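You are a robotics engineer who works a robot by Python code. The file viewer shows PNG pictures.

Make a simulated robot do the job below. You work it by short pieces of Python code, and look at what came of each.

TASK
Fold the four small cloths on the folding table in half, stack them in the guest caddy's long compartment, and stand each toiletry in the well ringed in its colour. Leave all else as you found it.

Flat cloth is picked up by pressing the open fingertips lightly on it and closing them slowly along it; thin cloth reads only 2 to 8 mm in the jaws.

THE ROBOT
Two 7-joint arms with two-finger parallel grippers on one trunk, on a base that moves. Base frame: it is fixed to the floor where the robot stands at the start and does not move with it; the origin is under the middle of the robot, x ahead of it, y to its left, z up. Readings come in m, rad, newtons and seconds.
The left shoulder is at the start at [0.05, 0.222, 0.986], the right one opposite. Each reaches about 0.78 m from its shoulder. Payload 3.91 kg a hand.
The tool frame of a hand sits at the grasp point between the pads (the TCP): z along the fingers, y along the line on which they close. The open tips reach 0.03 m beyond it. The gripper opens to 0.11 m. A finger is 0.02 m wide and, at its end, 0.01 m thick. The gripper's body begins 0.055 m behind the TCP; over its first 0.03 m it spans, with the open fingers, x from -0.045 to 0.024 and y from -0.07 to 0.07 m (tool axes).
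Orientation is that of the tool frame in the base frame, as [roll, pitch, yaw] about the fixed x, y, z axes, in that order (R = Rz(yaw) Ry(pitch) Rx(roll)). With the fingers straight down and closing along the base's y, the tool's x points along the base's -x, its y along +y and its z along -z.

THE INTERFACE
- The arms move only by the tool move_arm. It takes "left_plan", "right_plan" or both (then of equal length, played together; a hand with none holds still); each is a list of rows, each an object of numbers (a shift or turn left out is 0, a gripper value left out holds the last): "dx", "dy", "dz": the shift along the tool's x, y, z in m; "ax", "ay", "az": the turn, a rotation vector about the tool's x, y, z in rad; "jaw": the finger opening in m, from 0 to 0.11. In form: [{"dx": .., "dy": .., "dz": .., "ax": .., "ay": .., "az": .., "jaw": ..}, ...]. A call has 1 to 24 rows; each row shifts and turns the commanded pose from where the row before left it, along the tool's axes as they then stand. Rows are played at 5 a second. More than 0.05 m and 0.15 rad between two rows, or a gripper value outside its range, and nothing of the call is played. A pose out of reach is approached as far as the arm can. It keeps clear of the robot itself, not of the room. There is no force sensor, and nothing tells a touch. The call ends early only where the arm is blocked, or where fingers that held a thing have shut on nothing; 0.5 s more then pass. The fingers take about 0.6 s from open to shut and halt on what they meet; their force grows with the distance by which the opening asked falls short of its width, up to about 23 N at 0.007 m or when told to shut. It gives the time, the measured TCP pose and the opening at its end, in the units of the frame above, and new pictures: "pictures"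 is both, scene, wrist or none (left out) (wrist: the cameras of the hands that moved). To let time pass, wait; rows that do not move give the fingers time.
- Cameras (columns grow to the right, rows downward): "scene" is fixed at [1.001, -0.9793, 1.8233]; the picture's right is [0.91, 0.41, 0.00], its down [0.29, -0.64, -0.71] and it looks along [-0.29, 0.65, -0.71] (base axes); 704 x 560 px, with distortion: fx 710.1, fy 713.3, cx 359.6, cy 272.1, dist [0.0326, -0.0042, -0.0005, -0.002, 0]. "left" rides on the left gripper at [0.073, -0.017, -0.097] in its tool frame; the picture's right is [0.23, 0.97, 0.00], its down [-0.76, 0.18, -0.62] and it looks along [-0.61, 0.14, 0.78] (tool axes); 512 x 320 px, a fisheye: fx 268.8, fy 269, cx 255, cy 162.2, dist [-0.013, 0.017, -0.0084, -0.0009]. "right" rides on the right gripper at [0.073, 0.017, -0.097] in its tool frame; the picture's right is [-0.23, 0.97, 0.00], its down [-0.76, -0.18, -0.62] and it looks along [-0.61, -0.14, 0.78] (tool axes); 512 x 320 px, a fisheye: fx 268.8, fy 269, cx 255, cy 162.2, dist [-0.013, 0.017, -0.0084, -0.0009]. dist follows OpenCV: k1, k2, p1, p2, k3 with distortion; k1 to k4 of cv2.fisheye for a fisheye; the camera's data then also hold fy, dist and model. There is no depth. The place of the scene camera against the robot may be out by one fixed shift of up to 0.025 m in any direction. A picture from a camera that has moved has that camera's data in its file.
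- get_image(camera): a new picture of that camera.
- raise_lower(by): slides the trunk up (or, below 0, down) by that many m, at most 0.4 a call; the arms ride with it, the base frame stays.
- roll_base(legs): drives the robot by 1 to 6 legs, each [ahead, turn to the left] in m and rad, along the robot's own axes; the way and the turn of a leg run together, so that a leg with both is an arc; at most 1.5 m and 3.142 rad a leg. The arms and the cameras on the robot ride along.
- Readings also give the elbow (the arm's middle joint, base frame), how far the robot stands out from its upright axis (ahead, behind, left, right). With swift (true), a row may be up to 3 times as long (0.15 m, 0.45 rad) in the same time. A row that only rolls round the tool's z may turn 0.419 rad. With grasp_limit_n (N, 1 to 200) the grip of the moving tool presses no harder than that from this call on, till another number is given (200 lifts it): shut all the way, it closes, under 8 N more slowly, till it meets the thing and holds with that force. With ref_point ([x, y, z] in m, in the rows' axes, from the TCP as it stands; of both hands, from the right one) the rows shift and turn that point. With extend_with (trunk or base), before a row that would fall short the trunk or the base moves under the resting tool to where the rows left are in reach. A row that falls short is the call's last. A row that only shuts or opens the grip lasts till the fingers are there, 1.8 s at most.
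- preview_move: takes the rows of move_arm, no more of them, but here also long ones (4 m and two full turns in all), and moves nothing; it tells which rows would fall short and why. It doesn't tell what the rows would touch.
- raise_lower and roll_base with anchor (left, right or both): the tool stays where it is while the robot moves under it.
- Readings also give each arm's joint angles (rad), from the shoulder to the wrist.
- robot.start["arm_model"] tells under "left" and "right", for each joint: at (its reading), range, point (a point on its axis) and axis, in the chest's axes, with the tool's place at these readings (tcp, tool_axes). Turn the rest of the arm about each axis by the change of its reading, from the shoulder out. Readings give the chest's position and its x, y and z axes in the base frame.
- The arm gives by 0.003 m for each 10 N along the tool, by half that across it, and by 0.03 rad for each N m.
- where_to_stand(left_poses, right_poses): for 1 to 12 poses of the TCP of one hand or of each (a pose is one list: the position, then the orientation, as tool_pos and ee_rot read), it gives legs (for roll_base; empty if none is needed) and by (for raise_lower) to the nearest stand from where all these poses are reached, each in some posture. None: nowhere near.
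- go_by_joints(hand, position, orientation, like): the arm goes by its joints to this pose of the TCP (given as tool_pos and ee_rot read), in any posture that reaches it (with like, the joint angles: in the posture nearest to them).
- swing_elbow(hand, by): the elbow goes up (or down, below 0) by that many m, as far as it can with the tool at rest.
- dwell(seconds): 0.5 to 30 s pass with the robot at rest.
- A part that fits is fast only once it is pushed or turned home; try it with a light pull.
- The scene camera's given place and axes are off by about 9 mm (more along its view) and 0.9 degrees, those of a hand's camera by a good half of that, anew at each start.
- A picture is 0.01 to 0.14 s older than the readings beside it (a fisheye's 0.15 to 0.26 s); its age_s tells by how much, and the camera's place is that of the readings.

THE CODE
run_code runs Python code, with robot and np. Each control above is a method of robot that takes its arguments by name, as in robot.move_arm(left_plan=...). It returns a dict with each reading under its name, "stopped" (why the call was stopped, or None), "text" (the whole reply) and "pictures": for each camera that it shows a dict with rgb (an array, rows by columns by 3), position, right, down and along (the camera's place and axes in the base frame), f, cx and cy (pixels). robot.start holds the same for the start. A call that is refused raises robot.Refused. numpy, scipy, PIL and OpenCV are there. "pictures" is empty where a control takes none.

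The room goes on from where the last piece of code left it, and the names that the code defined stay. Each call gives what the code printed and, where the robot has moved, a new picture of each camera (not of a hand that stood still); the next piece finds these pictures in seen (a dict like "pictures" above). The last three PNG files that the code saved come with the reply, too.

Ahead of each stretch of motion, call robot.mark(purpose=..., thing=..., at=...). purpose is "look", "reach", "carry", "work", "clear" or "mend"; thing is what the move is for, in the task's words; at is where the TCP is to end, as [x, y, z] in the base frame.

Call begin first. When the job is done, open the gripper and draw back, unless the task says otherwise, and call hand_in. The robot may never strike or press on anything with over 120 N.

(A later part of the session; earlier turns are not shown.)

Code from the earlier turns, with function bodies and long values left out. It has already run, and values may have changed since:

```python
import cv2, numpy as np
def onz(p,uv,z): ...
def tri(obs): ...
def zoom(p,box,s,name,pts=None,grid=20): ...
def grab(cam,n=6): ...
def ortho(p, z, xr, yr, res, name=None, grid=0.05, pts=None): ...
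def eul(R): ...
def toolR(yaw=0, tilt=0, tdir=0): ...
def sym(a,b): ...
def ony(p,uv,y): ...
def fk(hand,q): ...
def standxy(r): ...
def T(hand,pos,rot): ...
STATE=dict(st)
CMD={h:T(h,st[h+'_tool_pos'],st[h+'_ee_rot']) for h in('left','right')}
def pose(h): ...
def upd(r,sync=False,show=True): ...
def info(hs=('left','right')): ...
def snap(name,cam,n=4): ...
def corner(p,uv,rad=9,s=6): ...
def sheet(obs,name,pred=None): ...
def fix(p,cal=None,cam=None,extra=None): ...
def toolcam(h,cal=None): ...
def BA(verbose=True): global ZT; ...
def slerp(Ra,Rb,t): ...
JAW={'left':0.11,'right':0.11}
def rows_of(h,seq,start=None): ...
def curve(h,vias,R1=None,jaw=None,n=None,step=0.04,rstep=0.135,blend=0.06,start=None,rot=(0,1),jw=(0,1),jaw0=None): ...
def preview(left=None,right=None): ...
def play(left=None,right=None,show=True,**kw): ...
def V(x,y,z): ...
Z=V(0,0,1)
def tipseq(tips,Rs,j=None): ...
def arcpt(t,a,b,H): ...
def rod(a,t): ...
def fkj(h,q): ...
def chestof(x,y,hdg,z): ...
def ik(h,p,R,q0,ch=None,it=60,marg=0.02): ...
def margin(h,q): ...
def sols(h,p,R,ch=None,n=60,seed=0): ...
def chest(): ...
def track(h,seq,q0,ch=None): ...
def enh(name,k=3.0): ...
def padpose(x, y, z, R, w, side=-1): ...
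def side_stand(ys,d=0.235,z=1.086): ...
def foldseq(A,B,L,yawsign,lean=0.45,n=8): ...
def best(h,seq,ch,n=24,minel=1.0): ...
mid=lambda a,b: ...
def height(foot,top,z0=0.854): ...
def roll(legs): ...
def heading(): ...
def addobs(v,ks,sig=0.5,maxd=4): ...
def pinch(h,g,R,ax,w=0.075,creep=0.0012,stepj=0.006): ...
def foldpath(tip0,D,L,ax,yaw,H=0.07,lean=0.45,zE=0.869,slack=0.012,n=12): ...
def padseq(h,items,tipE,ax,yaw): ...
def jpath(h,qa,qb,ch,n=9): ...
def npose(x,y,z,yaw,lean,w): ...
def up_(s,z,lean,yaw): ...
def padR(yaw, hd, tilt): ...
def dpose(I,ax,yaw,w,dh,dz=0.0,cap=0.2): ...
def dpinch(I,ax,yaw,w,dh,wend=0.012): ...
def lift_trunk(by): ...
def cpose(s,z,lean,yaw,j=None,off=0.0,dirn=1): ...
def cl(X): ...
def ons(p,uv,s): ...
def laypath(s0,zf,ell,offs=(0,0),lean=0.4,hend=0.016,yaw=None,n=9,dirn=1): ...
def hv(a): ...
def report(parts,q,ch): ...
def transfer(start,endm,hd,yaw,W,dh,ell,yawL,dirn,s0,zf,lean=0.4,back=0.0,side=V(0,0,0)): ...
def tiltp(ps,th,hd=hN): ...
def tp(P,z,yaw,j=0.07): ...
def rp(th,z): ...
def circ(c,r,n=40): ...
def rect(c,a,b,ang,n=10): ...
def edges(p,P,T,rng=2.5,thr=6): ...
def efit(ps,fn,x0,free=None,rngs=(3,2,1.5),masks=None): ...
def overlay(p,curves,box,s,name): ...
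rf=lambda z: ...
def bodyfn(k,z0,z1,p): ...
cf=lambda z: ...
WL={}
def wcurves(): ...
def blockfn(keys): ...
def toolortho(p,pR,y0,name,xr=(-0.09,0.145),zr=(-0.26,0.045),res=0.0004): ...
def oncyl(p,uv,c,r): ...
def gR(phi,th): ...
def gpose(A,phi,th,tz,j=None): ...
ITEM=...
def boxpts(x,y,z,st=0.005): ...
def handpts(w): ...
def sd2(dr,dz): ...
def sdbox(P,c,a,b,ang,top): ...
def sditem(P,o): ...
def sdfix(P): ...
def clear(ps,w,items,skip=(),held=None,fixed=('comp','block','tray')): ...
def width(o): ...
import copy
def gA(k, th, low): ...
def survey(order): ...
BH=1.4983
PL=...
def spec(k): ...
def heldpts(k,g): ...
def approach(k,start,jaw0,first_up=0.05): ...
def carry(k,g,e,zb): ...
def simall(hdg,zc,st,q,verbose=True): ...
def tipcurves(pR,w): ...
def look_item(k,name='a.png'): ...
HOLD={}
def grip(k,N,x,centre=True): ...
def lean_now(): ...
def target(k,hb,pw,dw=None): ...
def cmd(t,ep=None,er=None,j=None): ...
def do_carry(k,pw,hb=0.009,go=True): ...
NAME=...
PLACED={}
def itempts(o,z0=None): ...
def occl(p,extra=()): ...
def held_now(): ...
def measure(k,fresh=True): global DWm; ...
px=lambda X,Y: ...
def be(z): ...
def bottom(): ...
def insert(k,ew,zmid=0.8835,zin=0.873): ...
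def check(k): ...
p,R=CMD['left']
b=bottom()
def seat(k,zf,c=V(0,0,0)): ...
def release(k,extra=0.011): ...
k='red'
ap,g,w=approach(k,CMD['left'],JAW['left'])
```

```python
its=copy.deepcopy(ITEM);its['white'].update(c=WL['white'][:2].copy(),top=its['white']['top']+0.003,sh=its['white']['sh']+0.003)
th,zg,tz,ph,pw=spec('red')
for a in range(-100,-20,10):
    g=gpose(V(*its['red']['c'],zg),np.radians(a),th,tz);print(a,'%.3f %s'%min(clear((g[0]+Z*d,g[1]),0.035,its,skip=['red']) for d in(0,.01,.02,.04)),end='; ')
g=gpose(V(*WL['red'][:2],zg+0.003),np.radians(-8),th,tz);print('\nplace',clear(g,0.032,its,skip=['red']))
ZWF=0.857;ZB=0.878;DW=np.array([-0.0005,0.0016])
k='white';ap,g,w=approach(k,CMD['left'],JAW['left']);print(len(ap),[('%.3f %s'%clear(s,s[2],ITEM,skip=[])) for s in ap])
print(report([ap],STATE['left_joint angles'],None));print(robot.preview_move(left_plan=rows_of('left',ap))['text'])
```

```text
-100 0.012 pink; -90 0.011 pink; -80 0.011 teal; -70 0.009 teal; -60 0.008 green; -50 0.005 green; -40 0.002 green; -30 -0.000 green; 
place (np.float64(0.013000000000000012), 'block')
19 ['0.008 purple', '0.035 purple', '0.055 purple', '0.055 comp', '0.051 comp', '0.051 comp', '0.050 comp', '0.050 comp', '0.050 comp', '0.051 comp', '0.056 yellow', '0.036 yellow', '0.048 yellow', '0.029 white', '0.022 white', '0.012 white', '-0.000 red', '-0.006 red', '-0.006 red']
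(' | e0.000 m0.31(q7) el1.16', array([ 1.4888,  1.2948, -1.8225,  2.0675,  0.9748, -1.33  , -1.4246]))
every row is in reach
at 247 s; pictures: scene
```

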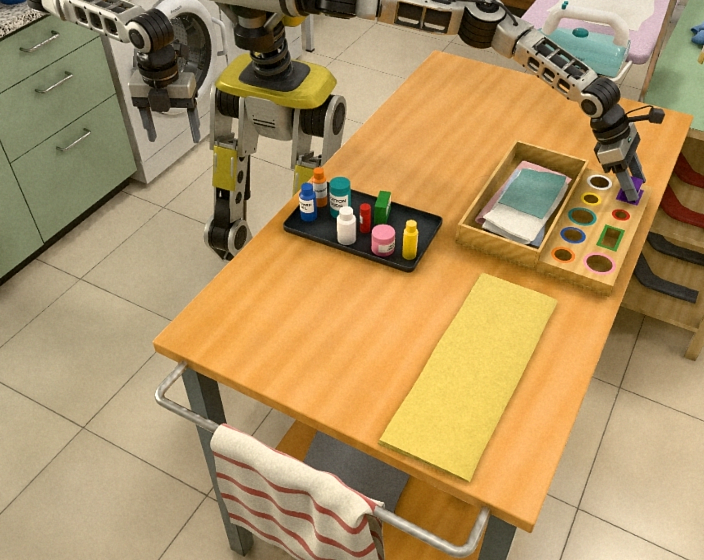

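```python
def scan(k,th=None,low=None,extra=0.014,rng=range(-110,31,10),its=None):
    its=its or ITEM;o=its[k];th=np.radians(th or PL[k][0]);zg,tz=gA(k,th,low or PL[k][1])
    for a in rng:
        g=gpose(V(*o['c'],zg),np.radians(a),th,tz);print(a,'%.3f %s'%min(clear((g[0]+Z*d,g[1]),width(o)+extra,its,skip=[k]) for d in(0,.01,.02,.04)),end='; ')
    print()
scan('white');scan('white',low=0.89);scan('red',extra=0.012)
for a,rot in((-95,(0.4,0.88)),(-90,(0.35,0.85))):
    th,zg,tz,ph,pw=spec('red');g=gpose(V(*ITEM['red']['c'],zg),np.radians(a),th,tz);st=CMD['left'];A=st[0]+V(-0.015,-0.01,0.06);B=g[0].copy();B[2]=0.985
    s=curve('left',[A,B,g[0]],g[1],0.034,step=0.045,rot=rot,blend=0.045);print(a,len(s),report([s],STATE['left_joint angles'],None),robot.preview_move(left_plan=rows_of('left',s[:24]))['text'])
```

```text
-110 0.017 tray; -100 0.015 pink; -90 0.015 pink; -80 0.014 red; -70 0.009 red; -60 0.003 red; -50 -0.002 red; -40 -0.005 red; -30 -0.005 red; -20 -0.004 red; -10 -0.003 red; 0 -0.005 red; 10 -0.003 red; 20 0.003 red; 30 0.008 red; 
-110 0.019 teal; -100 0.018 pink; -90 0.018 pink; -80 0.016 red; -70 0.011 red; -60 0.005 red; -50 -0.001 red; -40 -0.005 red; -30 -0.003 red; -20 -0.002 red; -10 -0.002 red; 0 -0.005 red; 10 -0.003 red; 20 0.003 red; 30 0.008 red; 
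-110 0.010 white; -100 0.007 white; -90 0.004 white; -80 -0.001 white; -70 -0.004 white; -60 -0.004 white; -50 -0.002 white; -40 0.000 white; -30 -0.000 green; -20 -0.000 white; -10 -0.001 white; 0 -0.004 white; 10 -0.005 white; 20 -0.002 white; 30 0.001 white; 
-95 25 (' | e0.000 m0.14(q7) el1.15', array([ 1.505 ,  1.7854, -1.9457,  2.2041,  1.0146, -0.6455, -2.6441])) every row is in reach
-90 23 (' | e0.000 m0.23(q4) el1.15', array([ 1.5216,  1.7752, -1.967 ,  2.2321,  0.9015, -0.692 , -2.4646])) every row is in reach
at 247 s; pictures: scene
```

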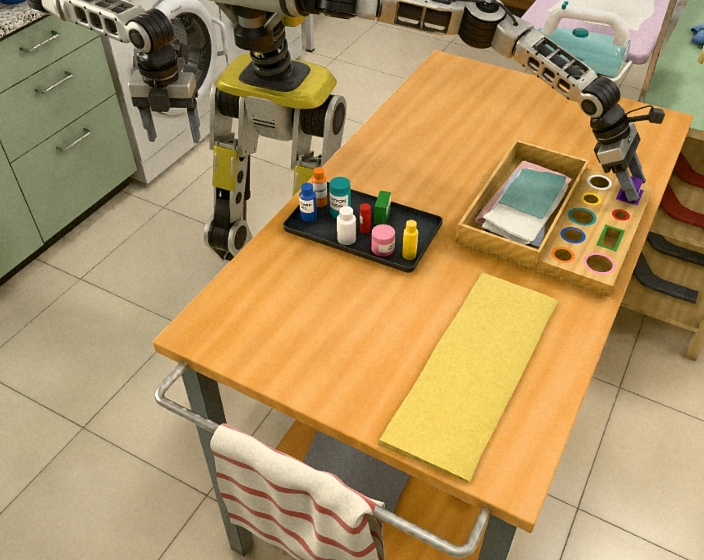

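```python
PL['white']=(23,.886,-78,0);PL['red']=(35,.891,-80,-8)
def approach(k,start,jaw0,first_up=0.05,rot=(0.25,0.82),ep=V(0.001,-0.001,-0.001),hi=0.985):
    th,zg,tz,ph,pw=spec(k);o=ITEM[k];g=gpose(V(*o['c'],zg),ph,th,tz);w=width(o)+0.015;gc=g[0]-ep
    hi=max(hi,g[0][2]+0.06);a=start[0].copy();a[2]=max(a[2]+first_up,hi);a[:2]+=(gc-start[0])[:2]*0.04;b=gc.copy();b[2]=hi
    s=curve('left',[a,b,gc+Z*0.012],g[1],w,start=start,jaw0=jaw0,step=0.045,rot=rot,jw=(0.25,0.7),blend=0.045)
    return [(start[0]+Z*0.008,start[1],jaw0)]+s+[(gc+Z*0.002,g[1],w),(gc,g[1],w)],g,w
def reach(k,**kw):
    ap,g,w=approach(k,CMD['left'],JAW['left'],**kw);cs=[clear(s,s[2],ITEM,skip=[]) for s in ap];print(len(ap),'clear start',['%.3f %s'%c for c in cs[:3]],'rest %.3f %s'%min(cs[3:-4]),'end',['%.3f %s'%c for c in cs[-4:]])
    t=robot.preview_move(left_plan=rows_of('left',ap[:24]))['text'];print(t)
    if 'every row is in reach' in t and min(cs)[0]>0.003:
        robot.mark(purpose='clear',thing=NAME[HOLD['k']],at=ap[2][0].tolist());
        robot.mark(purpose='reach',thing=NAME[k],at=g[0].tolist());play(left=ap+[ap[-1]]);return look_item(k)
xk=reach('white')
zoom(snap('tmps','scene',6),(570,150,670,240),8,'b.png',grid=10)
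```

```text
20 clear start ['0.003 purple', '0.008 purple', '0.035 purple'] rest 0.022 white end ['0.012 white', '0.007 white', '0.007 white', '0.007 white']
every row is in reach
t 250.8 stopped None base [0.1433, 0.3539, -1.508] chest [0.1462, 0.3526, 1.1871]
  left [ 0.5459 -0.0311  0.9168] err mm [ 2.9 -3.  -1.7] rot [-0.    -0.005  0.011] gap 0.0524 q [1.473, 1.445, -1.812, 2.079, 1.047, -1.03, -2.185] elb [0.667, 0.28, 1.177]
white top [ 0.5448 -0.0291  0.9291  0.013 ] res 0.1 [29] shift mm [0.8 0. ] in tool [  2.8   0.5 -12.2]
at 251 s; pictures: scene, left, a.png, b.png
```

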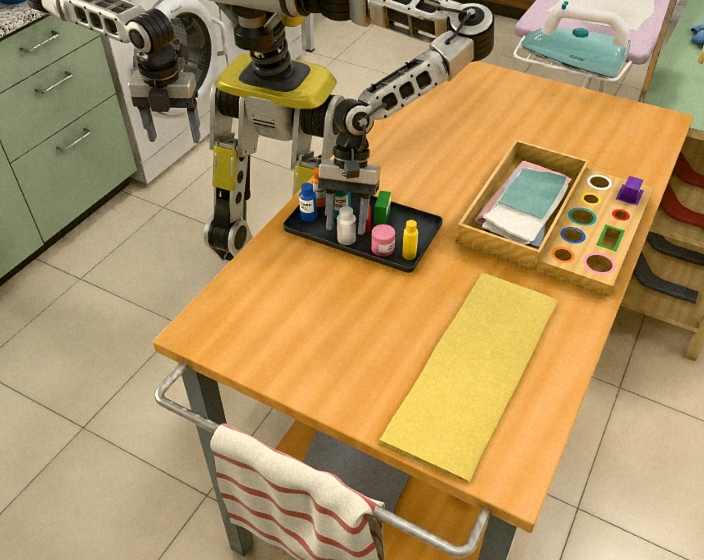

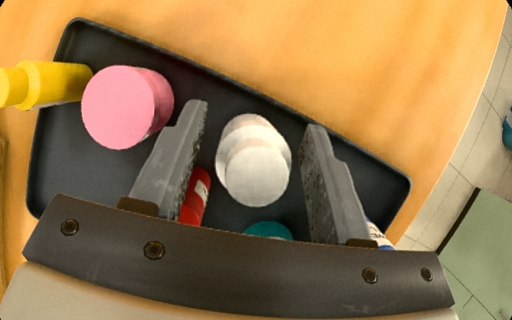

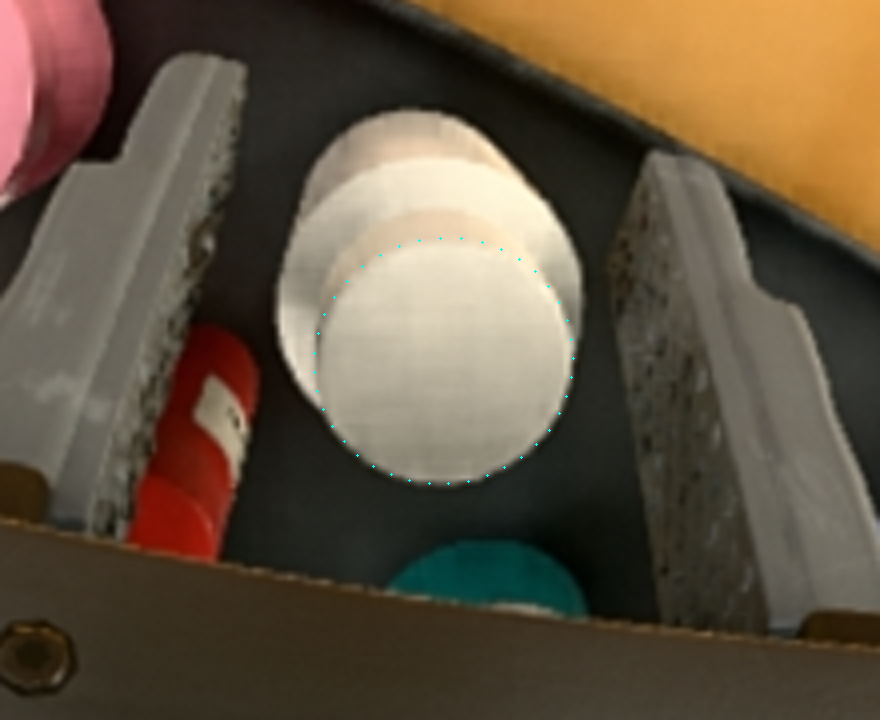

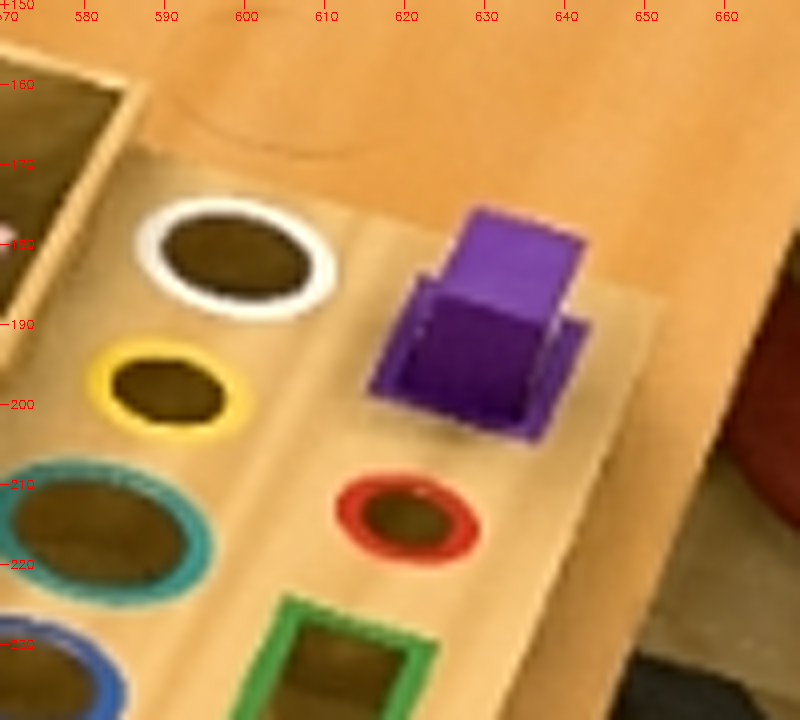

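```python
k='white';xk=grip(k,7,xk);EP=V(0.0,0.0015,0.0005);ER=V(0,-0.008,0.01)
assert abs(HOLD['gap']-width(ITEM[k]))<0.004
ca=do_carry(k,0.0,hb=0.010)
ew=measure(k)
```

```text
t 252.6 stopped None base [0.1433, 0.3539, -1.508] chest [0.1461, 0.3526, 1.187]
  left [ 0.5459 -0.0311  0.9168] err mm [ 2.9 -3.  -1.7] rot [-0.    -0.006  0.011] gap 0.0361 q [1.473, 1.445, -1.812, 2.079, 1.045, -1.03, -2.185] elb [0.667, 0.28, 1.177]
white top [ 0.5459 -0.0283  0.9291  0.013 ] res 0.13 [34] shift mm [1.  0.8] in tool [  2.3  -0.6 -12.4]
22 clear 0.014 red rim 0.019
every row is in reach
t 257.5 stopped None base [0.1433, 0.3539, -1.508] chest [0.1462, 0.3526, 1.1861]
  left [0.9725 0.3332 0.9495] err mm [-1.5  1.3 -0.1] rot [ 0.    -0.008  0.012] gap 0.0361 q [1.791, 2.051, -1.826, 1.021, 1.307, -1.117, -2.59] elb [0.636, 0.451, 1.155]
top slip mm [0.1 0.1 0.1] 0.47 [30] tilt mrad [ 0.1 -0.4]
block 2dof [-1.1  2.4] 0.29  4dof [-1.1  2.1 -0.7  3.2] 0.19 [164] -> well shift [-1.5  2. ]
bottom [0.9699 0.3338 0.8874] to go (wrist) mm [0.3 0.7] yaw to go mrad 
x to go (scene) mm 1.4 0.1 [20]
at 258 s; pictures: scene, left, a.png, b.png
```

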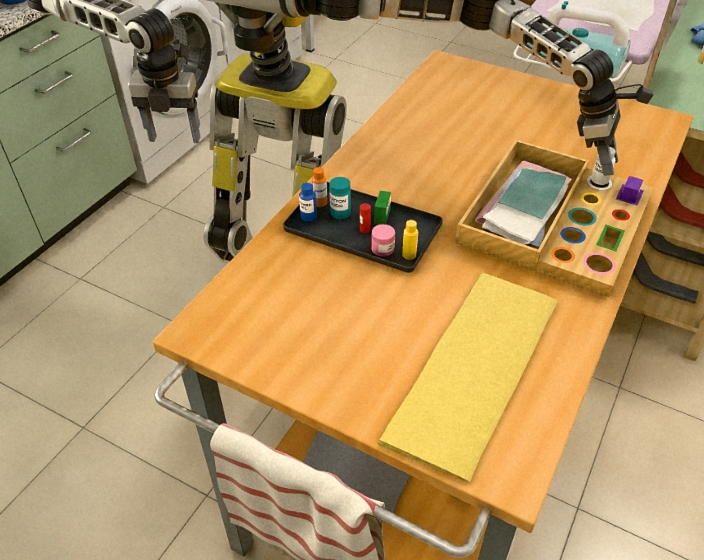

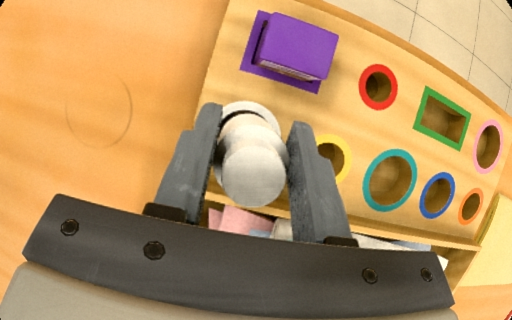

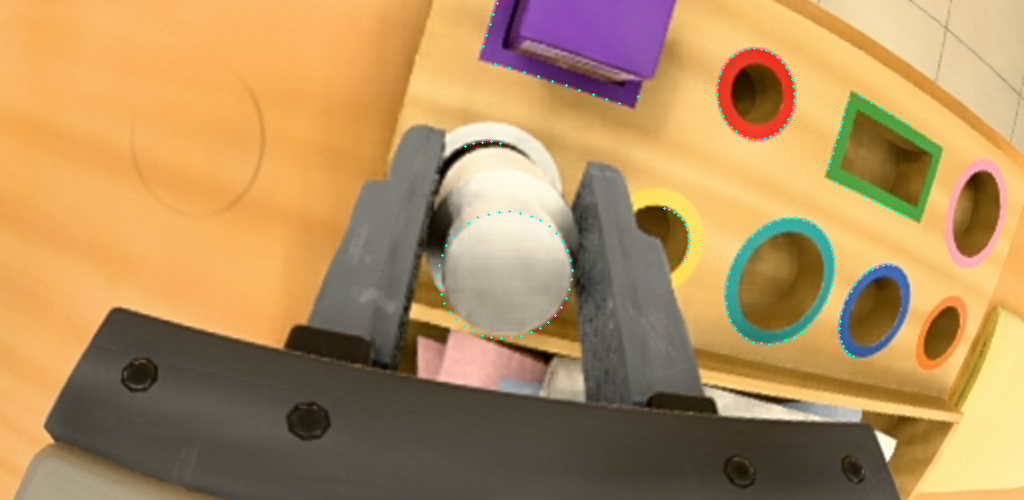

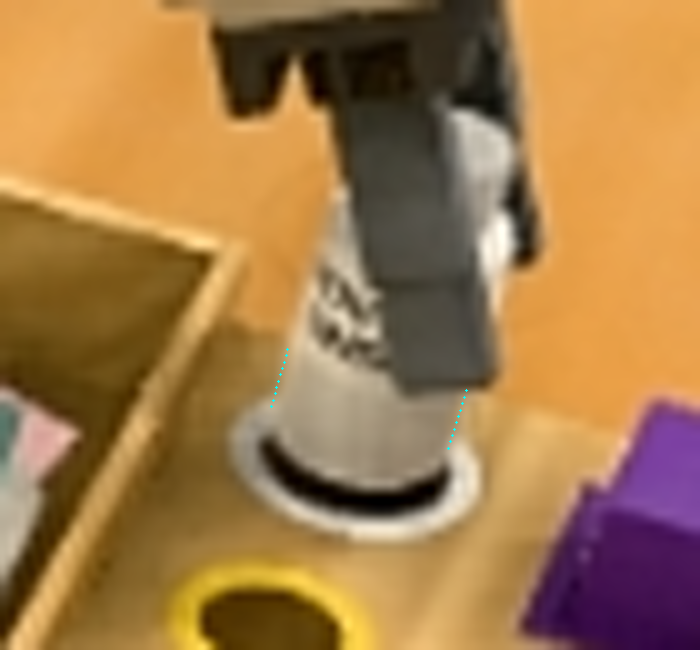

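```python
def insert(k,ew,zmid=0.8825,zin=0.8745,zf=0.8572):
    goal=bottom()[:2]+ew;p,R=CMD['left'];b=bottom();robot.mark(purpose='carry',thing=NAME[k]+' into its well',at=(pose('left')[0]+V(*ew,ZWF-b[2])).tolist())
    dz=zmid-b[2];seq=[(p+V(*ew,dz*0.6),R,None),(p+V(*ew,dz),R,None)];play(left=seq,show=False)
    b=bottom();r=goal-b[:2];print('above rim',b.round(4),'left over mm',(r*1000).round(1));e0=(pose('left')[0]-CMD['left'][0])[2]
    p,R=CMD['left'];c=V(*r,0)*0.6 if np.linalg.norm(r)>0.0004 else V(0,0,0);dz=zin-b[2]
    play(left=[(p+c+Z*dz*t,R,None) for t in(0.2,0.6,1.0)],show=False)
    b=bottom();lag=(pose('left')[0]-CMD['left'][0])[2]-e0;print('in',b.round(4),'off mm',((goal-b[:2])*1000).round(1),'z lag mm',round(lag*1000,1),'gap',STATE['left_finger_gap'])
    HOLD['goal']=goal;HOLD['e0']=e0
    if lag<0.001: return seat(k,zf,V(*(goal-b[:2]),0)*0.5)
    return check(k)
d=insert(k,np.array([0.0008,0.0007]))
```

```text
above rim [0.9707 0.3352 0.8829] left over mm [ 0.  -0.8]
in [0.9713 0.3341 0.8751] off mm [-0.6  0.4] z lag mm 0.6 gap 0.0361
seated? [0.9707 0.3345 0.8587] z lag mm 1.5 gap 0.0361
top against the grip mm [-0.6 -0.9 -3.1] 0.17 [37]
at 260 s; pictures: scene, left, b.png
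```

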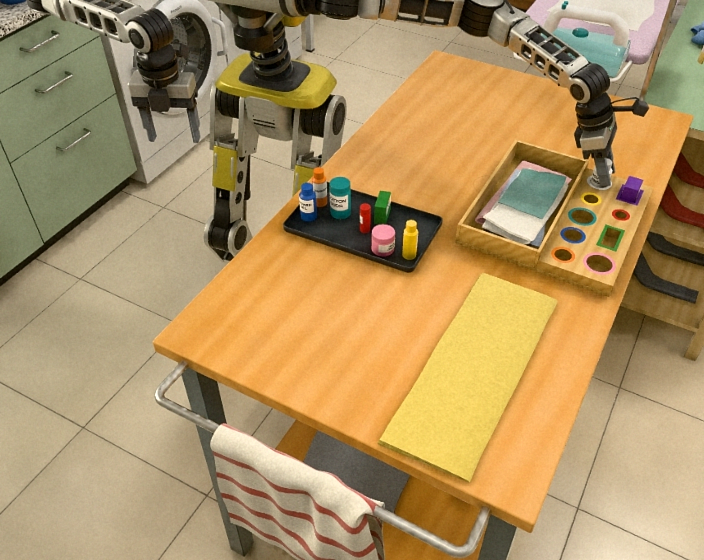

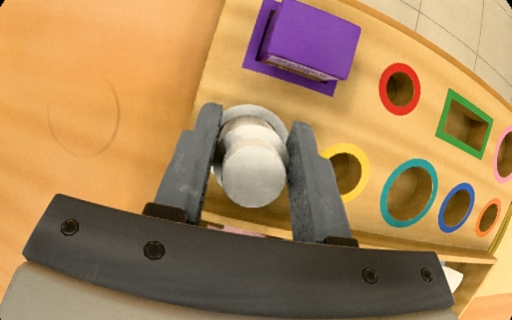

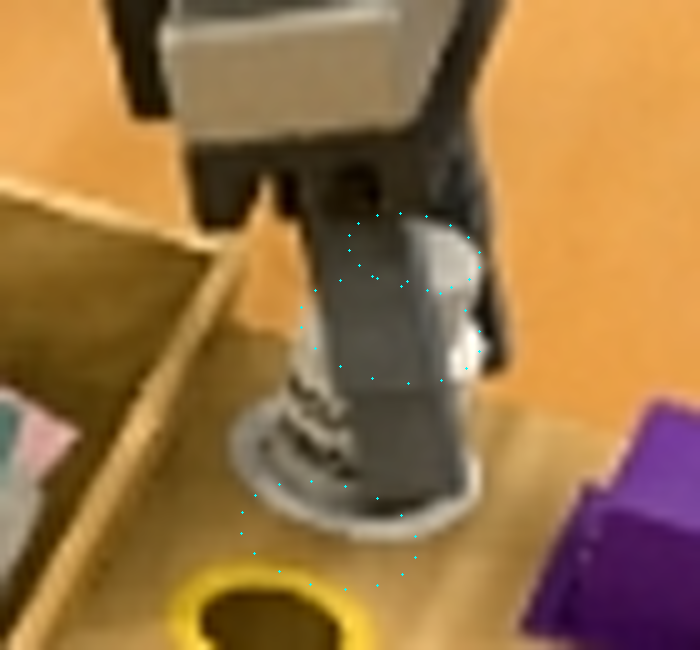

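```python
release('white',0.012);ZWF=0.8585
xk=reach('red',ep=V(0.002,-0.002,-0.0015),rot=(0.3,0.85))
zoom(snap('tmps','scene',6),(570,140,670,240),7,'b.png',grid=10)
```

```text
gap 0.0479
22 clear start ['0.003 white', '-0.001 white', '0.001 white'] rest 0.021 white end ['0.015 red', '0.006 red', '0.006 red', '0.006 red']
every row is in reach
at 261 s; pictures: scene, left, b.png
```

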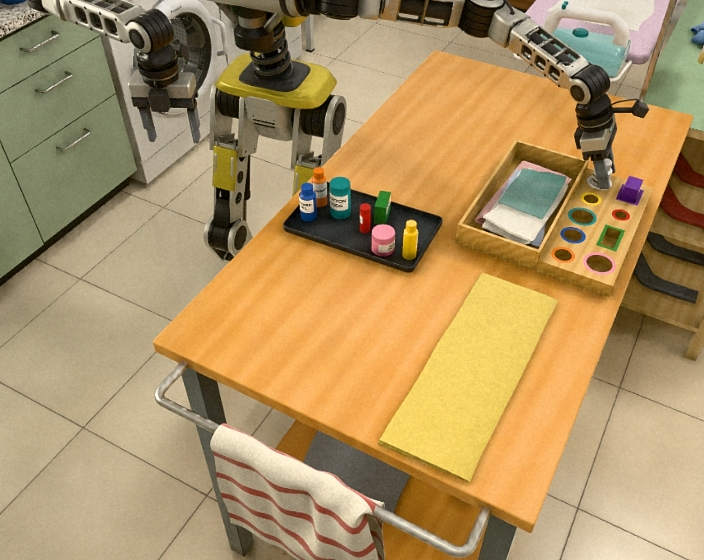

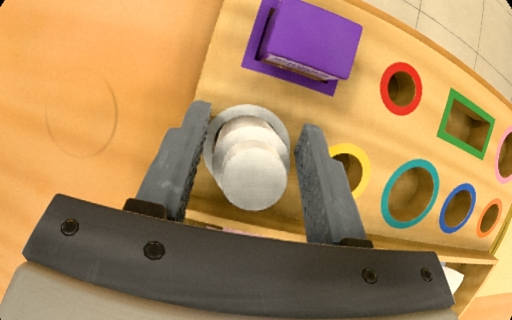

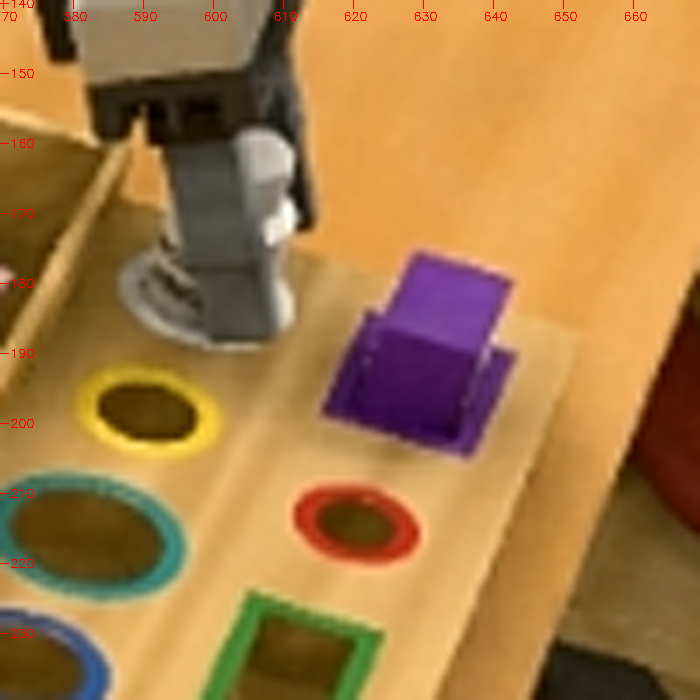

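```python
def approach(k,start,jaw0,rot=(0.25,0.82),ep=V(0.001,-0.001,-0.001),hi=0.985):
    th,zg,tz,ph,pw=spec(k);o=ITEM[k];g=gpose(V(*o['c'],zg),ph,th,tz);w=width(o)+0.015;gc=g[0]-ep
    hi=max(hi,g[0][2]+0.06);f=start[1][:,2]*V(1,1,0);f/=np.linalg.norm(f);z1=max(hi,ITEM[HOLD['k']]['top']+0.05)
    a0=start[0]+Z*0.012-f*0.002;a1=start[0]-f*0.022;a1[2]=z1-0.022;a=start[0]-f*0.055;a[2]=z1+0.004;b=gc.copy();b[2]=hi
    s=curve('left',[a1,a,b,gc+Z*0.012],g[1],w,start=(a0,start[1]),jaw0=jaw0,step=0.045,rot=rot,jw=(0.25,0.7),blend=0.045)
    return [(a0,start[1],jaw0)]+s+[(gc+Z*0.002,g[1],w),(gc,g[1],w)],g,w
def reach(k,**kw):
    ap,g,w=approach(k,CMD['left'],JAW['left'],**kw);e=(pose('left')[0]-CMD['left'][0])*V(1,1,0);ep=kw.get('ep',V(0,0,0))
    cs=[clear((s[0]+(e if i<5 else ep),s[1]),s[2],ITEM,skip=[]) for i,s in enumerate(ap)];print(len(ap),'clear start',['%.3f %s'%c for c in cs[:4]],'rest %.3f %s'%min(cs[4:-4]),'end',['%.3f %s'%c for c in cs[-4:]])
    t=robot.preview_move(left_plan=rows_of('left',ap[:24]))['text'];print(t)
    if 'every row is in reach' in t and min(cs)[0]>0.003:
        robot.mark(purpose='reach',thing=NAME[k],at=g[0].tolist());play(left=ap+[ap[-1]]);return look_item(k)
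xk=reach('red',ep=V(0.002,-0.002,-0.0015),rot=(0.3,0.85))
zoom(snap('tmps','scene',6),(570,140,670,240),7,'b.png',grid=10)
```

```text
22 clear start ['0.005 white', '0.009 white', '0.018 white', '0.036 white'] rest 0.033 red end ['0.014 red', '0.008 red', '0.008 red', '0.008 red']
every row is in reach
t 265.7 stopped None base [0.1433, 0.3539, -1.508] chest [0.1462, 0.3526, 1.1859]
  left [0.5649 0.0171 0.9218] err mm [ 2.1 -3.3 -1. ] rot [ 0.002 -0.003  0.01 ] gap 0.0361 q [1.593, 1.735, -2.037, 2.279, 0.733, -0.836, -2.142] elb [0.665, 0.367, 1.176]
red top [0.567  0.0126 0.9149 0.0103] res 0.13 [38] shift mm [1.  0.8] in tool [-0.  -1.2  8.4]
at 266 s; pictures: scene, left, a.png, b.png
```

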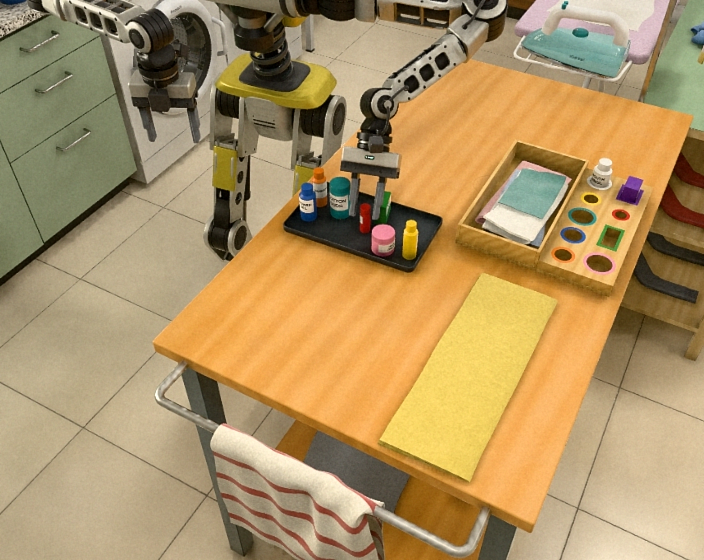

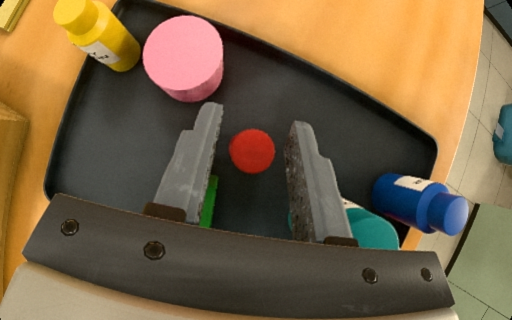

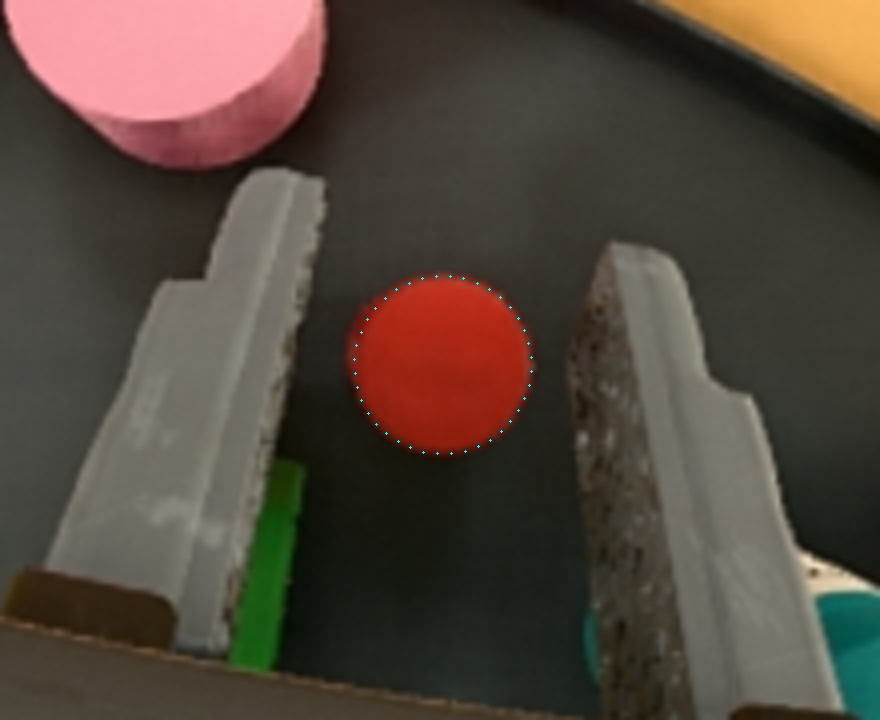

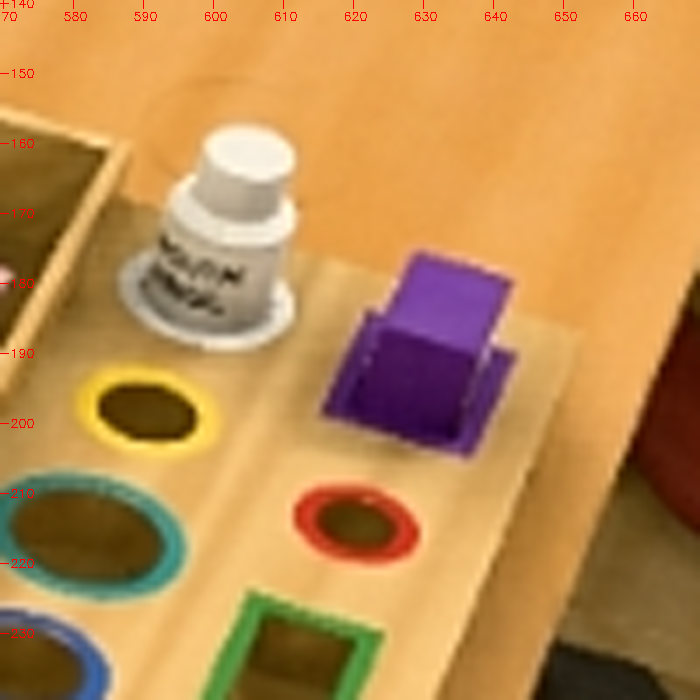

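```python
k='red';xk=grip(k,7,xk);EP=V(-0.0008,0.0018,0.001);ER=V(0,-0.009,0.01);DW=np.array([-0.0006,0.0017])
assert abs(HOLD['gap']-width(ITEM[k]))<0.004
ca=do_carry(k,np.radians(-8),hb=0.010)
ew=measure(k)
```

```text
t 267.4 stopped None base [0.1433, 0.3539, -1.508] chest [0.1461, 0.3526, 1.1859]
  left [0.5663 0.0177 0.9215] err mm [ 2.3 -2.9 -1.3] rot [-0.004 -0.006  0.011] gap 0.0205 q [1.59, 1.74, -2.037, 2.279, 0.721, -0.827, -2.14] elb [0.665, 0.369, 1.176]
red top [0.5679 0.0128 0.9149 0.0104] res 0.28 [38] shift mm [0.9 0.2] in tool [ 0.3 -0.6  8.4]
19 clear 0.013 item-green rim 0.024
every row is in reach
t 271.7 stopped None base [0.1433, 0.3539, -1.508] chest [0.1462, 0.3526, 1.1859]
  left [1.027  0.2451 0.955 ] err mm [-0.4  2.6  1.2] rot [-0.007 -0.006  0.011] gap 0.0205 q [1.838, 1.798, -2.047, 0.794, 1.396, -0.812, -2.635] elb [0.662, 0.381, 1.164]
top slip mm [0.5 0.3 0.3] 0.23 [33] tilt mrad [3.  6.7]
block 2dof [-0.2  2.2] 0.31  4dof [-0.5  1.5 -0.9  3.3] 0.14 [123] -> well shift [-0.6  1.6]
bottom [1.0325 0.2441 0.8882] to go (wrist) mm [-0.7 -0. ] yaw to go mrad 
x to go (scene) mm -0.5 0.3 [20]
at 272 s; pictures: scene, left, a.png, b.png
```

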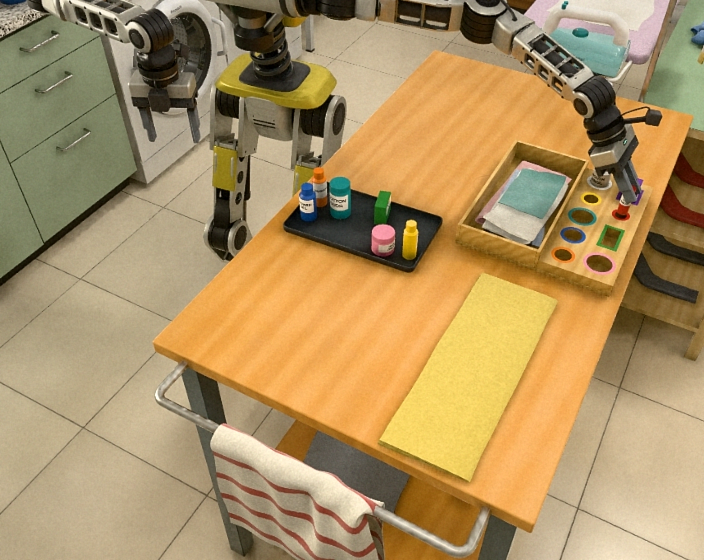

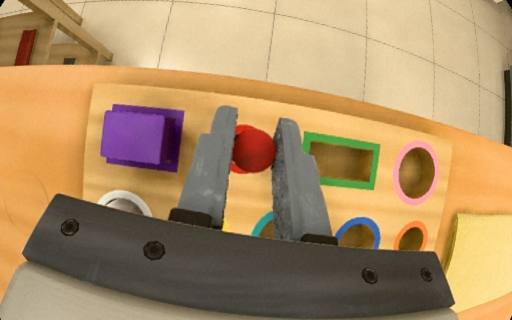

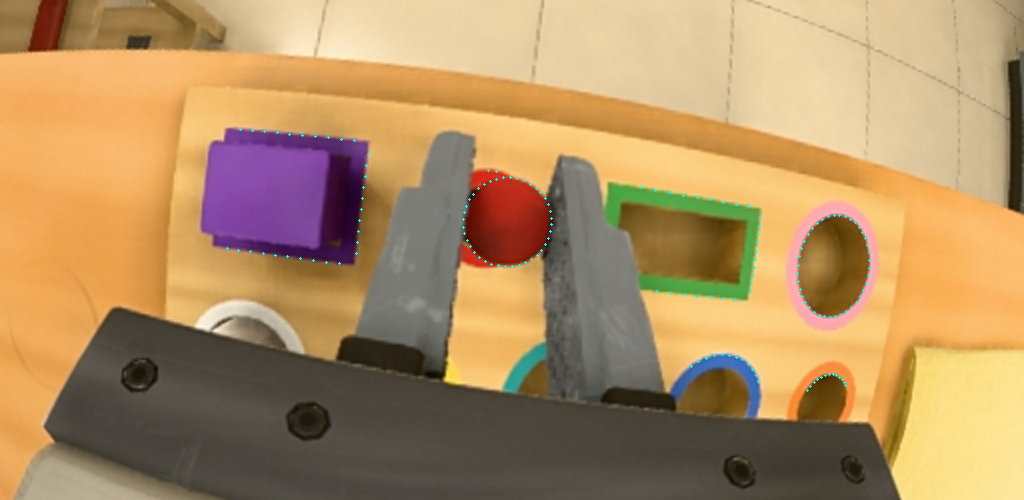

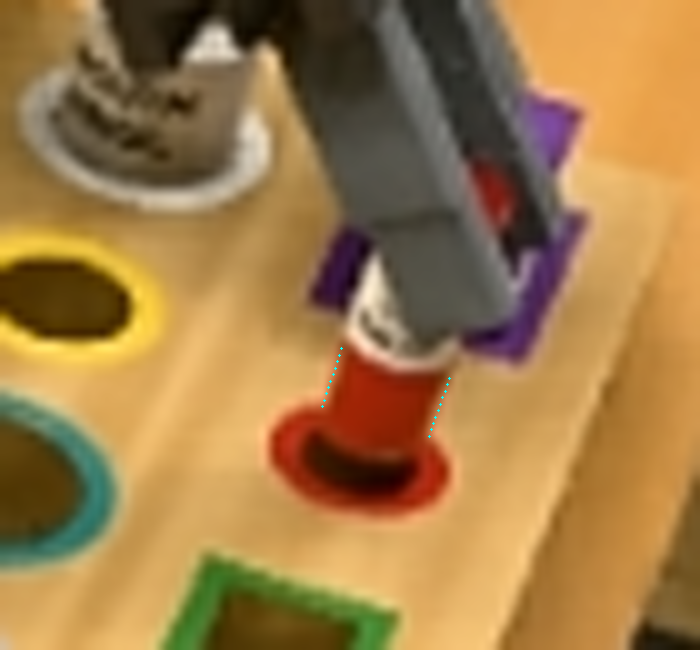

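```python
d=insert(k,np.array([-0.0006,-0.0001]),zf=0.858)
```

```text
above rim [1.032  0.2441 0.8825] left over mm [-0.1 -0.1]
in [1.0319 0.2438 0.8741] off mm [-0.   0.2] z lag mm -0.4 gap 0.0205
seated? [1.0318 0.2437 0.8587] z lag mm 0.7 gap 0.0205
top against the grip mm [ 0.1 -0.2  1.2] 0.39 [35]
at 275 s; pictures: scene, left, b.png
```

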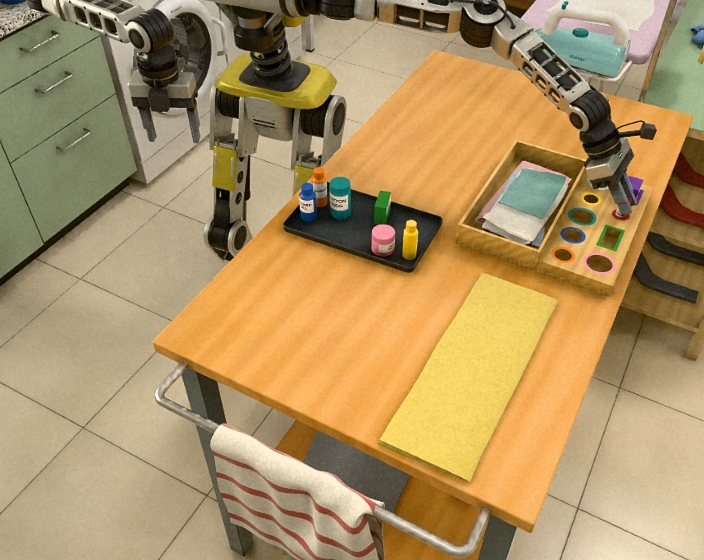

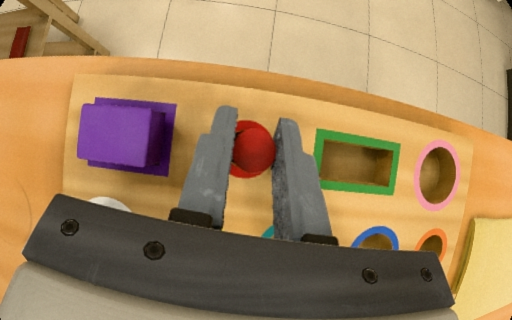

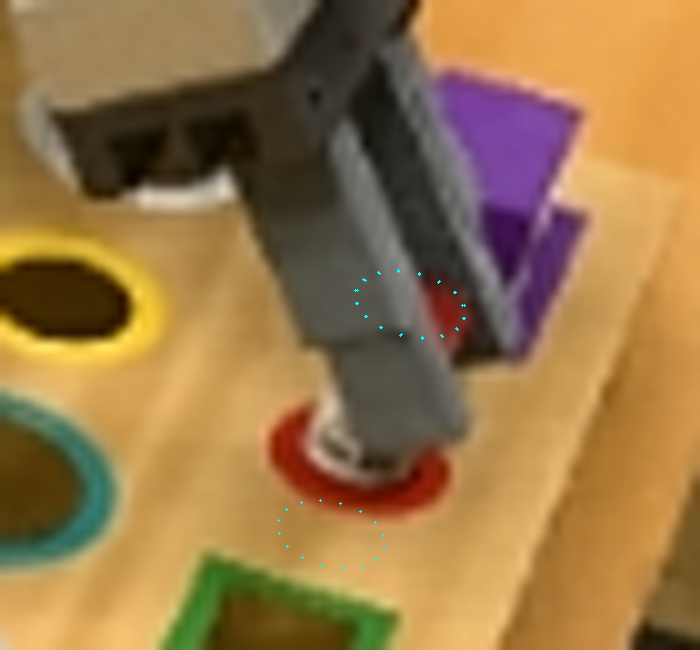

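```python
release('red',0.012);PL['green']=(34.5,.886,None,None);ITEM['green']['c']=ITEM['green']['c']+[0.0005,0.0005]
xk=reach('green',ep=V(0.002,-0.002,-0.0015),rot=(0.25,0.8),hi=0.98)
zoom(snap('tmps','scene',6),(570,140,670,240),7,'b.png',grid=10)
```

```text
gap 0.0327
17 clear start ['0.006 red', '0.017 red', '0.047 red', '0.054 comp'] rest 0.047 comp end ['0.030 green', '0.007 green', '0.007 green', '0.007 green']
every row is in reach
t 280.0 stopped None base [0.1433, 0.3539, -1.508] chest [0.1461, 0.3526, 1.1863]
  left [0.5758 0.0631 0.9165] err mm [ 1.8 -2.9 -1.4] rot [-0.003 -0.006  0.012] gap 0.0688 q [1.576, 1.281, -2.007, 2.145, 1.038, -1.747, -0.48] elb [0.657, 0.233, 1.178]
green top [0.5823 0.0658 0.9002 0.053  0.0237 1.7765] res 0.15 [40] shift mm [-0.1  0.4] in tool [-3.7 -1.3 17.3]
at 280 s; pictures: scene, left, a.png, b.png
```

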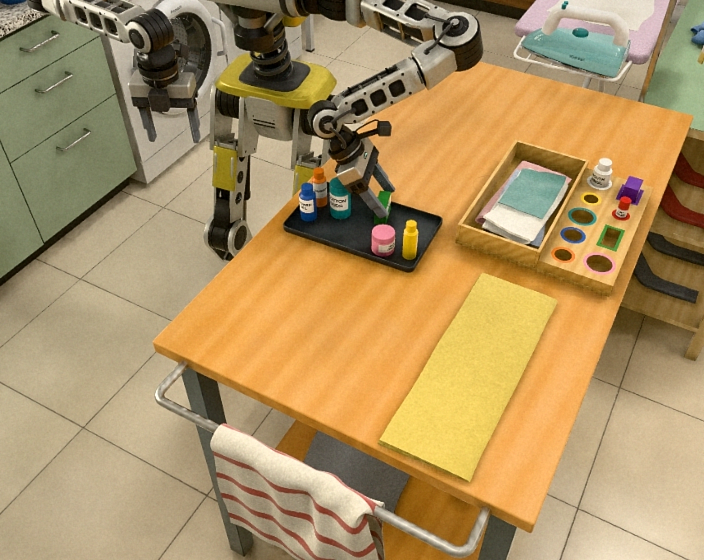

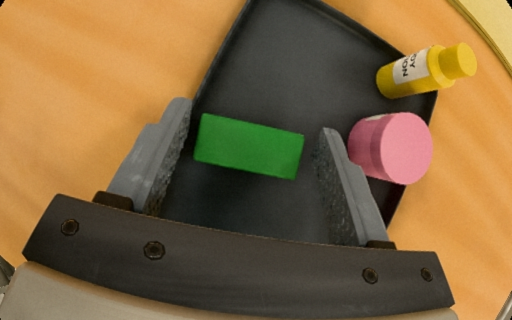

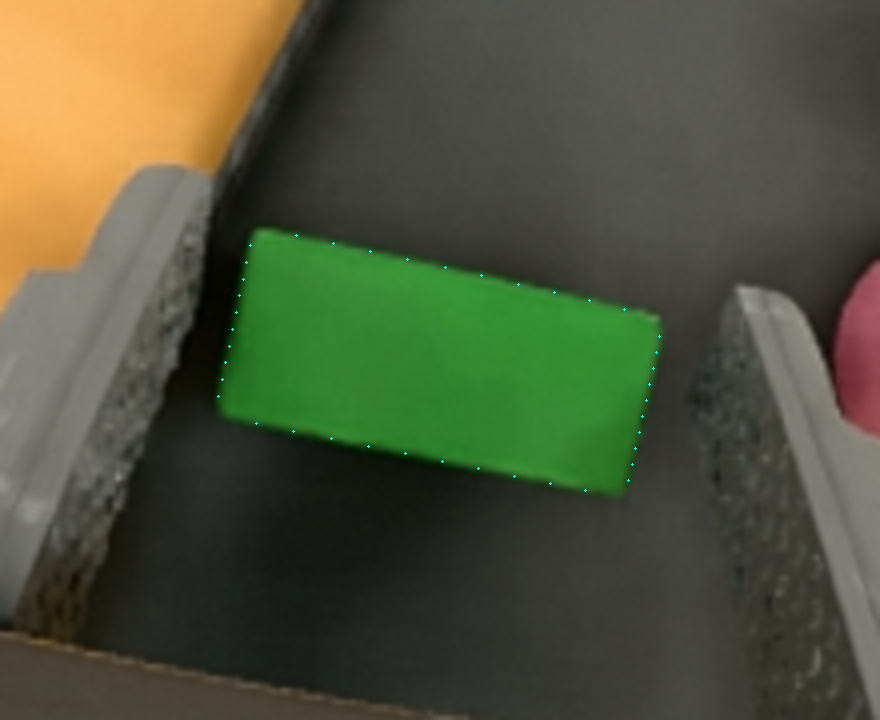

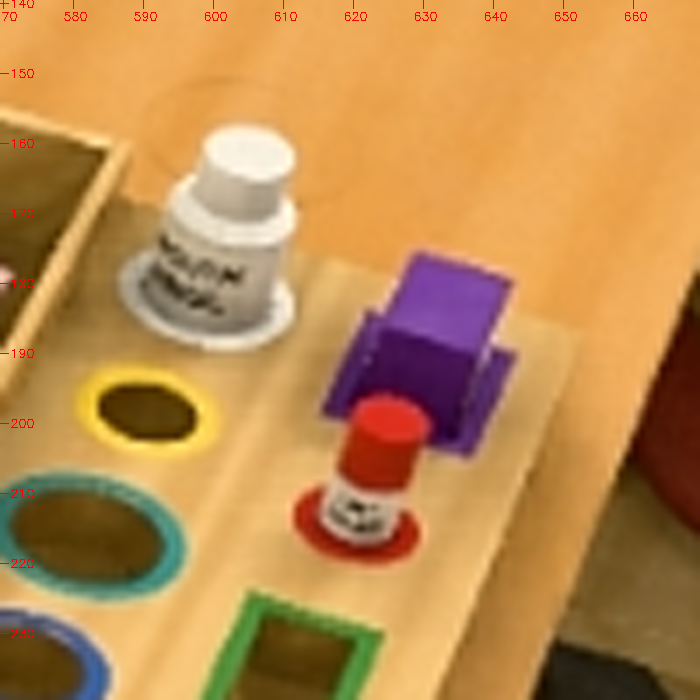

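```python
k='green';xk=grip(k,7,xk);EP=V(-0.0003,0.0024,0.001);ER=V(-0.004,-0.007,0.011)
assert abs(HOLD['gap']-width(ITEM[k]))<0.004
ca=do_carry(k,BH+0.002-np.pi/2,hb=0.010)
ew=measure(k)
```

```text
t 281.7 stopped None base [0.1433, 0.3539, -1.508] chest [0.1461, 0.3526, 1.1863]
  left [0.5756 0.064  0.9166] err mm [ 1.9 -3.3 -1.3] rot [-0.004 -0.005  0.012] gap 0.0536 q [1.574, 1.283, -2.005, 2.149, 1.037, -1.749, -0.48] elb [0.657, 0.234, 1.178]
green top [0.582  0.065  0.9002 0.0537 0.0236 1.7814] res 0.28 [39] shift mm [-0.3 -0.8] in tool [-4.1  0.3 17.2]
18 clear 0.014 teal rim 0.021
every row is in reach
t 285.8 stopped None base [0.1433, 0.3539, -1.508] chest [0.1462, 0.3526, 1.1872]
  left [1.0211 0.166  0.9505] err mm [1.1 1.6 1.6] rot [-0.008 -0.005  0.015] gap 0.0536 q [1.609, 1.545, -2.07, 0.667, 1.546, -0.791, -2.423] elb [0.669, 0.31, 1.179]
top slip mm [ 0.7 -0.2  0.5] 0.23 [36] tilt mrad [2.3 4.5]
block 2dof [-0.8  0.8] 0.37  4dof [-0.7  0.6 -0.8  2.7] 0.13 [66] -> well shift [-0.6  0.7]
bottom [1.0282 0.1651 0.8886] to go (wrist) mm [-2.1 -0.1] yaw to go mrad -3.6
x to go (scene) mm -2.4 0.1 [13]
at 286 s; pictures: scene, left, a.png, b.png
```

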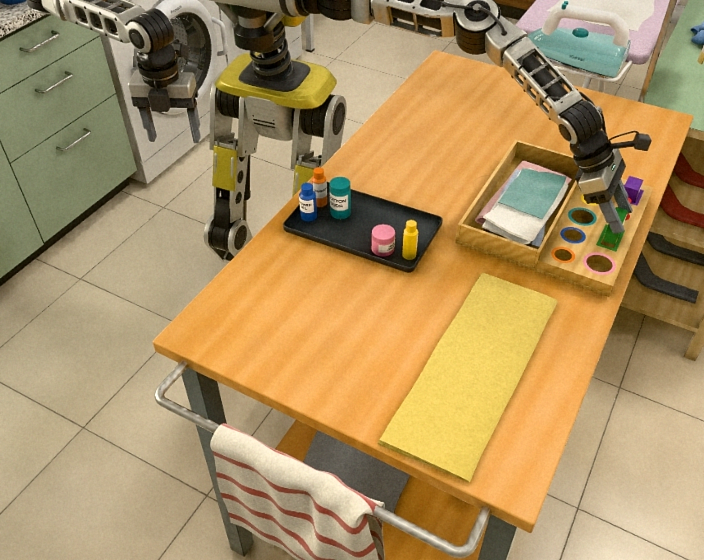

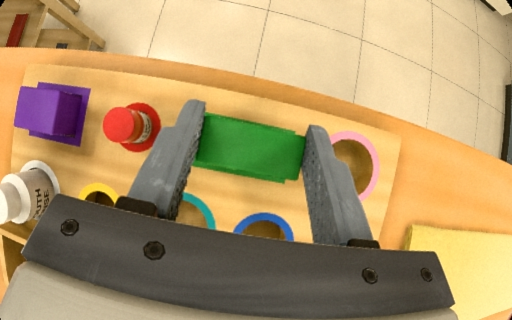

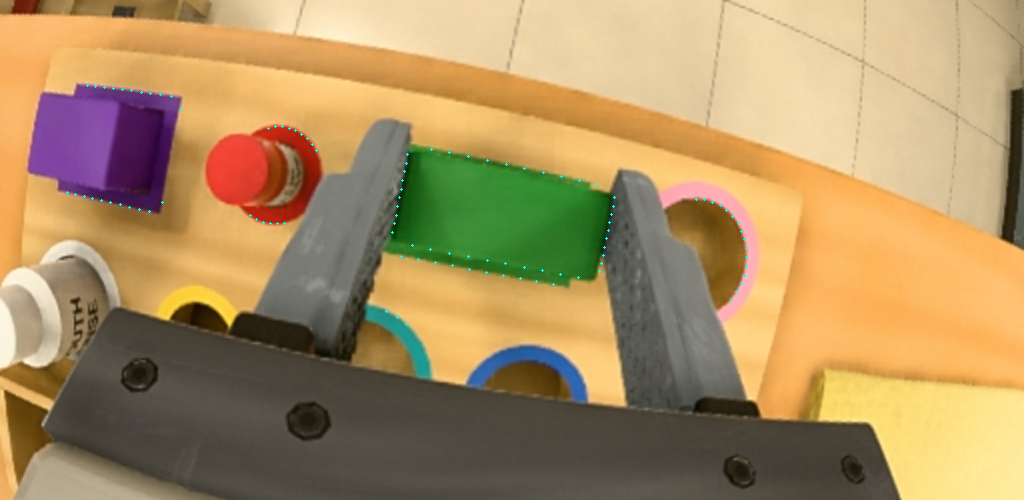

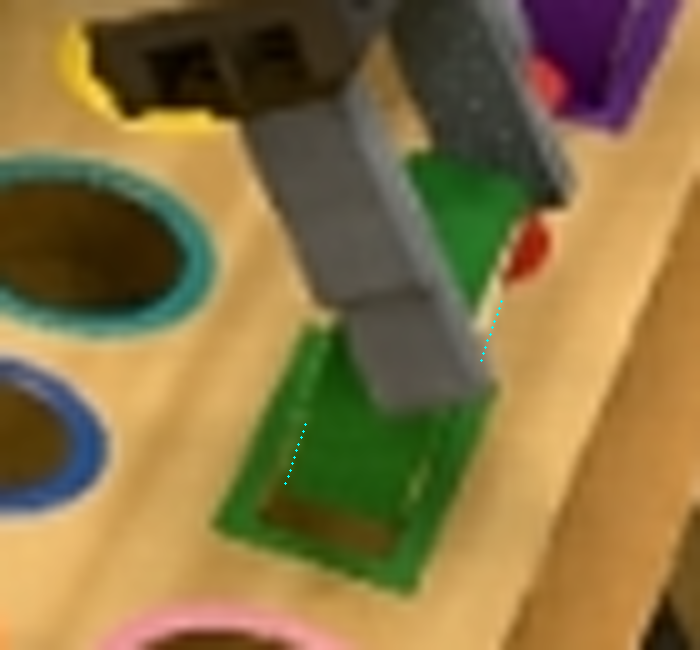

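```python
d=insert(k,np.array([-0.0021,0.0003]),zf=0.858)
```

```text
above rim [1.0258 0.1654 0.8819] left over mm [0.3 0. ]
in [1.0261 0.1655 0.8747] off mm [ 0.  -0.1] z lag mm 0.2 gap 0.0536
seated? [1.0261 0.1655 0.8592] z lag mm 1.2 gap 0.0536
top against the grip mm [-1.   0.2 -0.4] 0.46 [37]
at 289 s; pictures: scene, left, b.png
```

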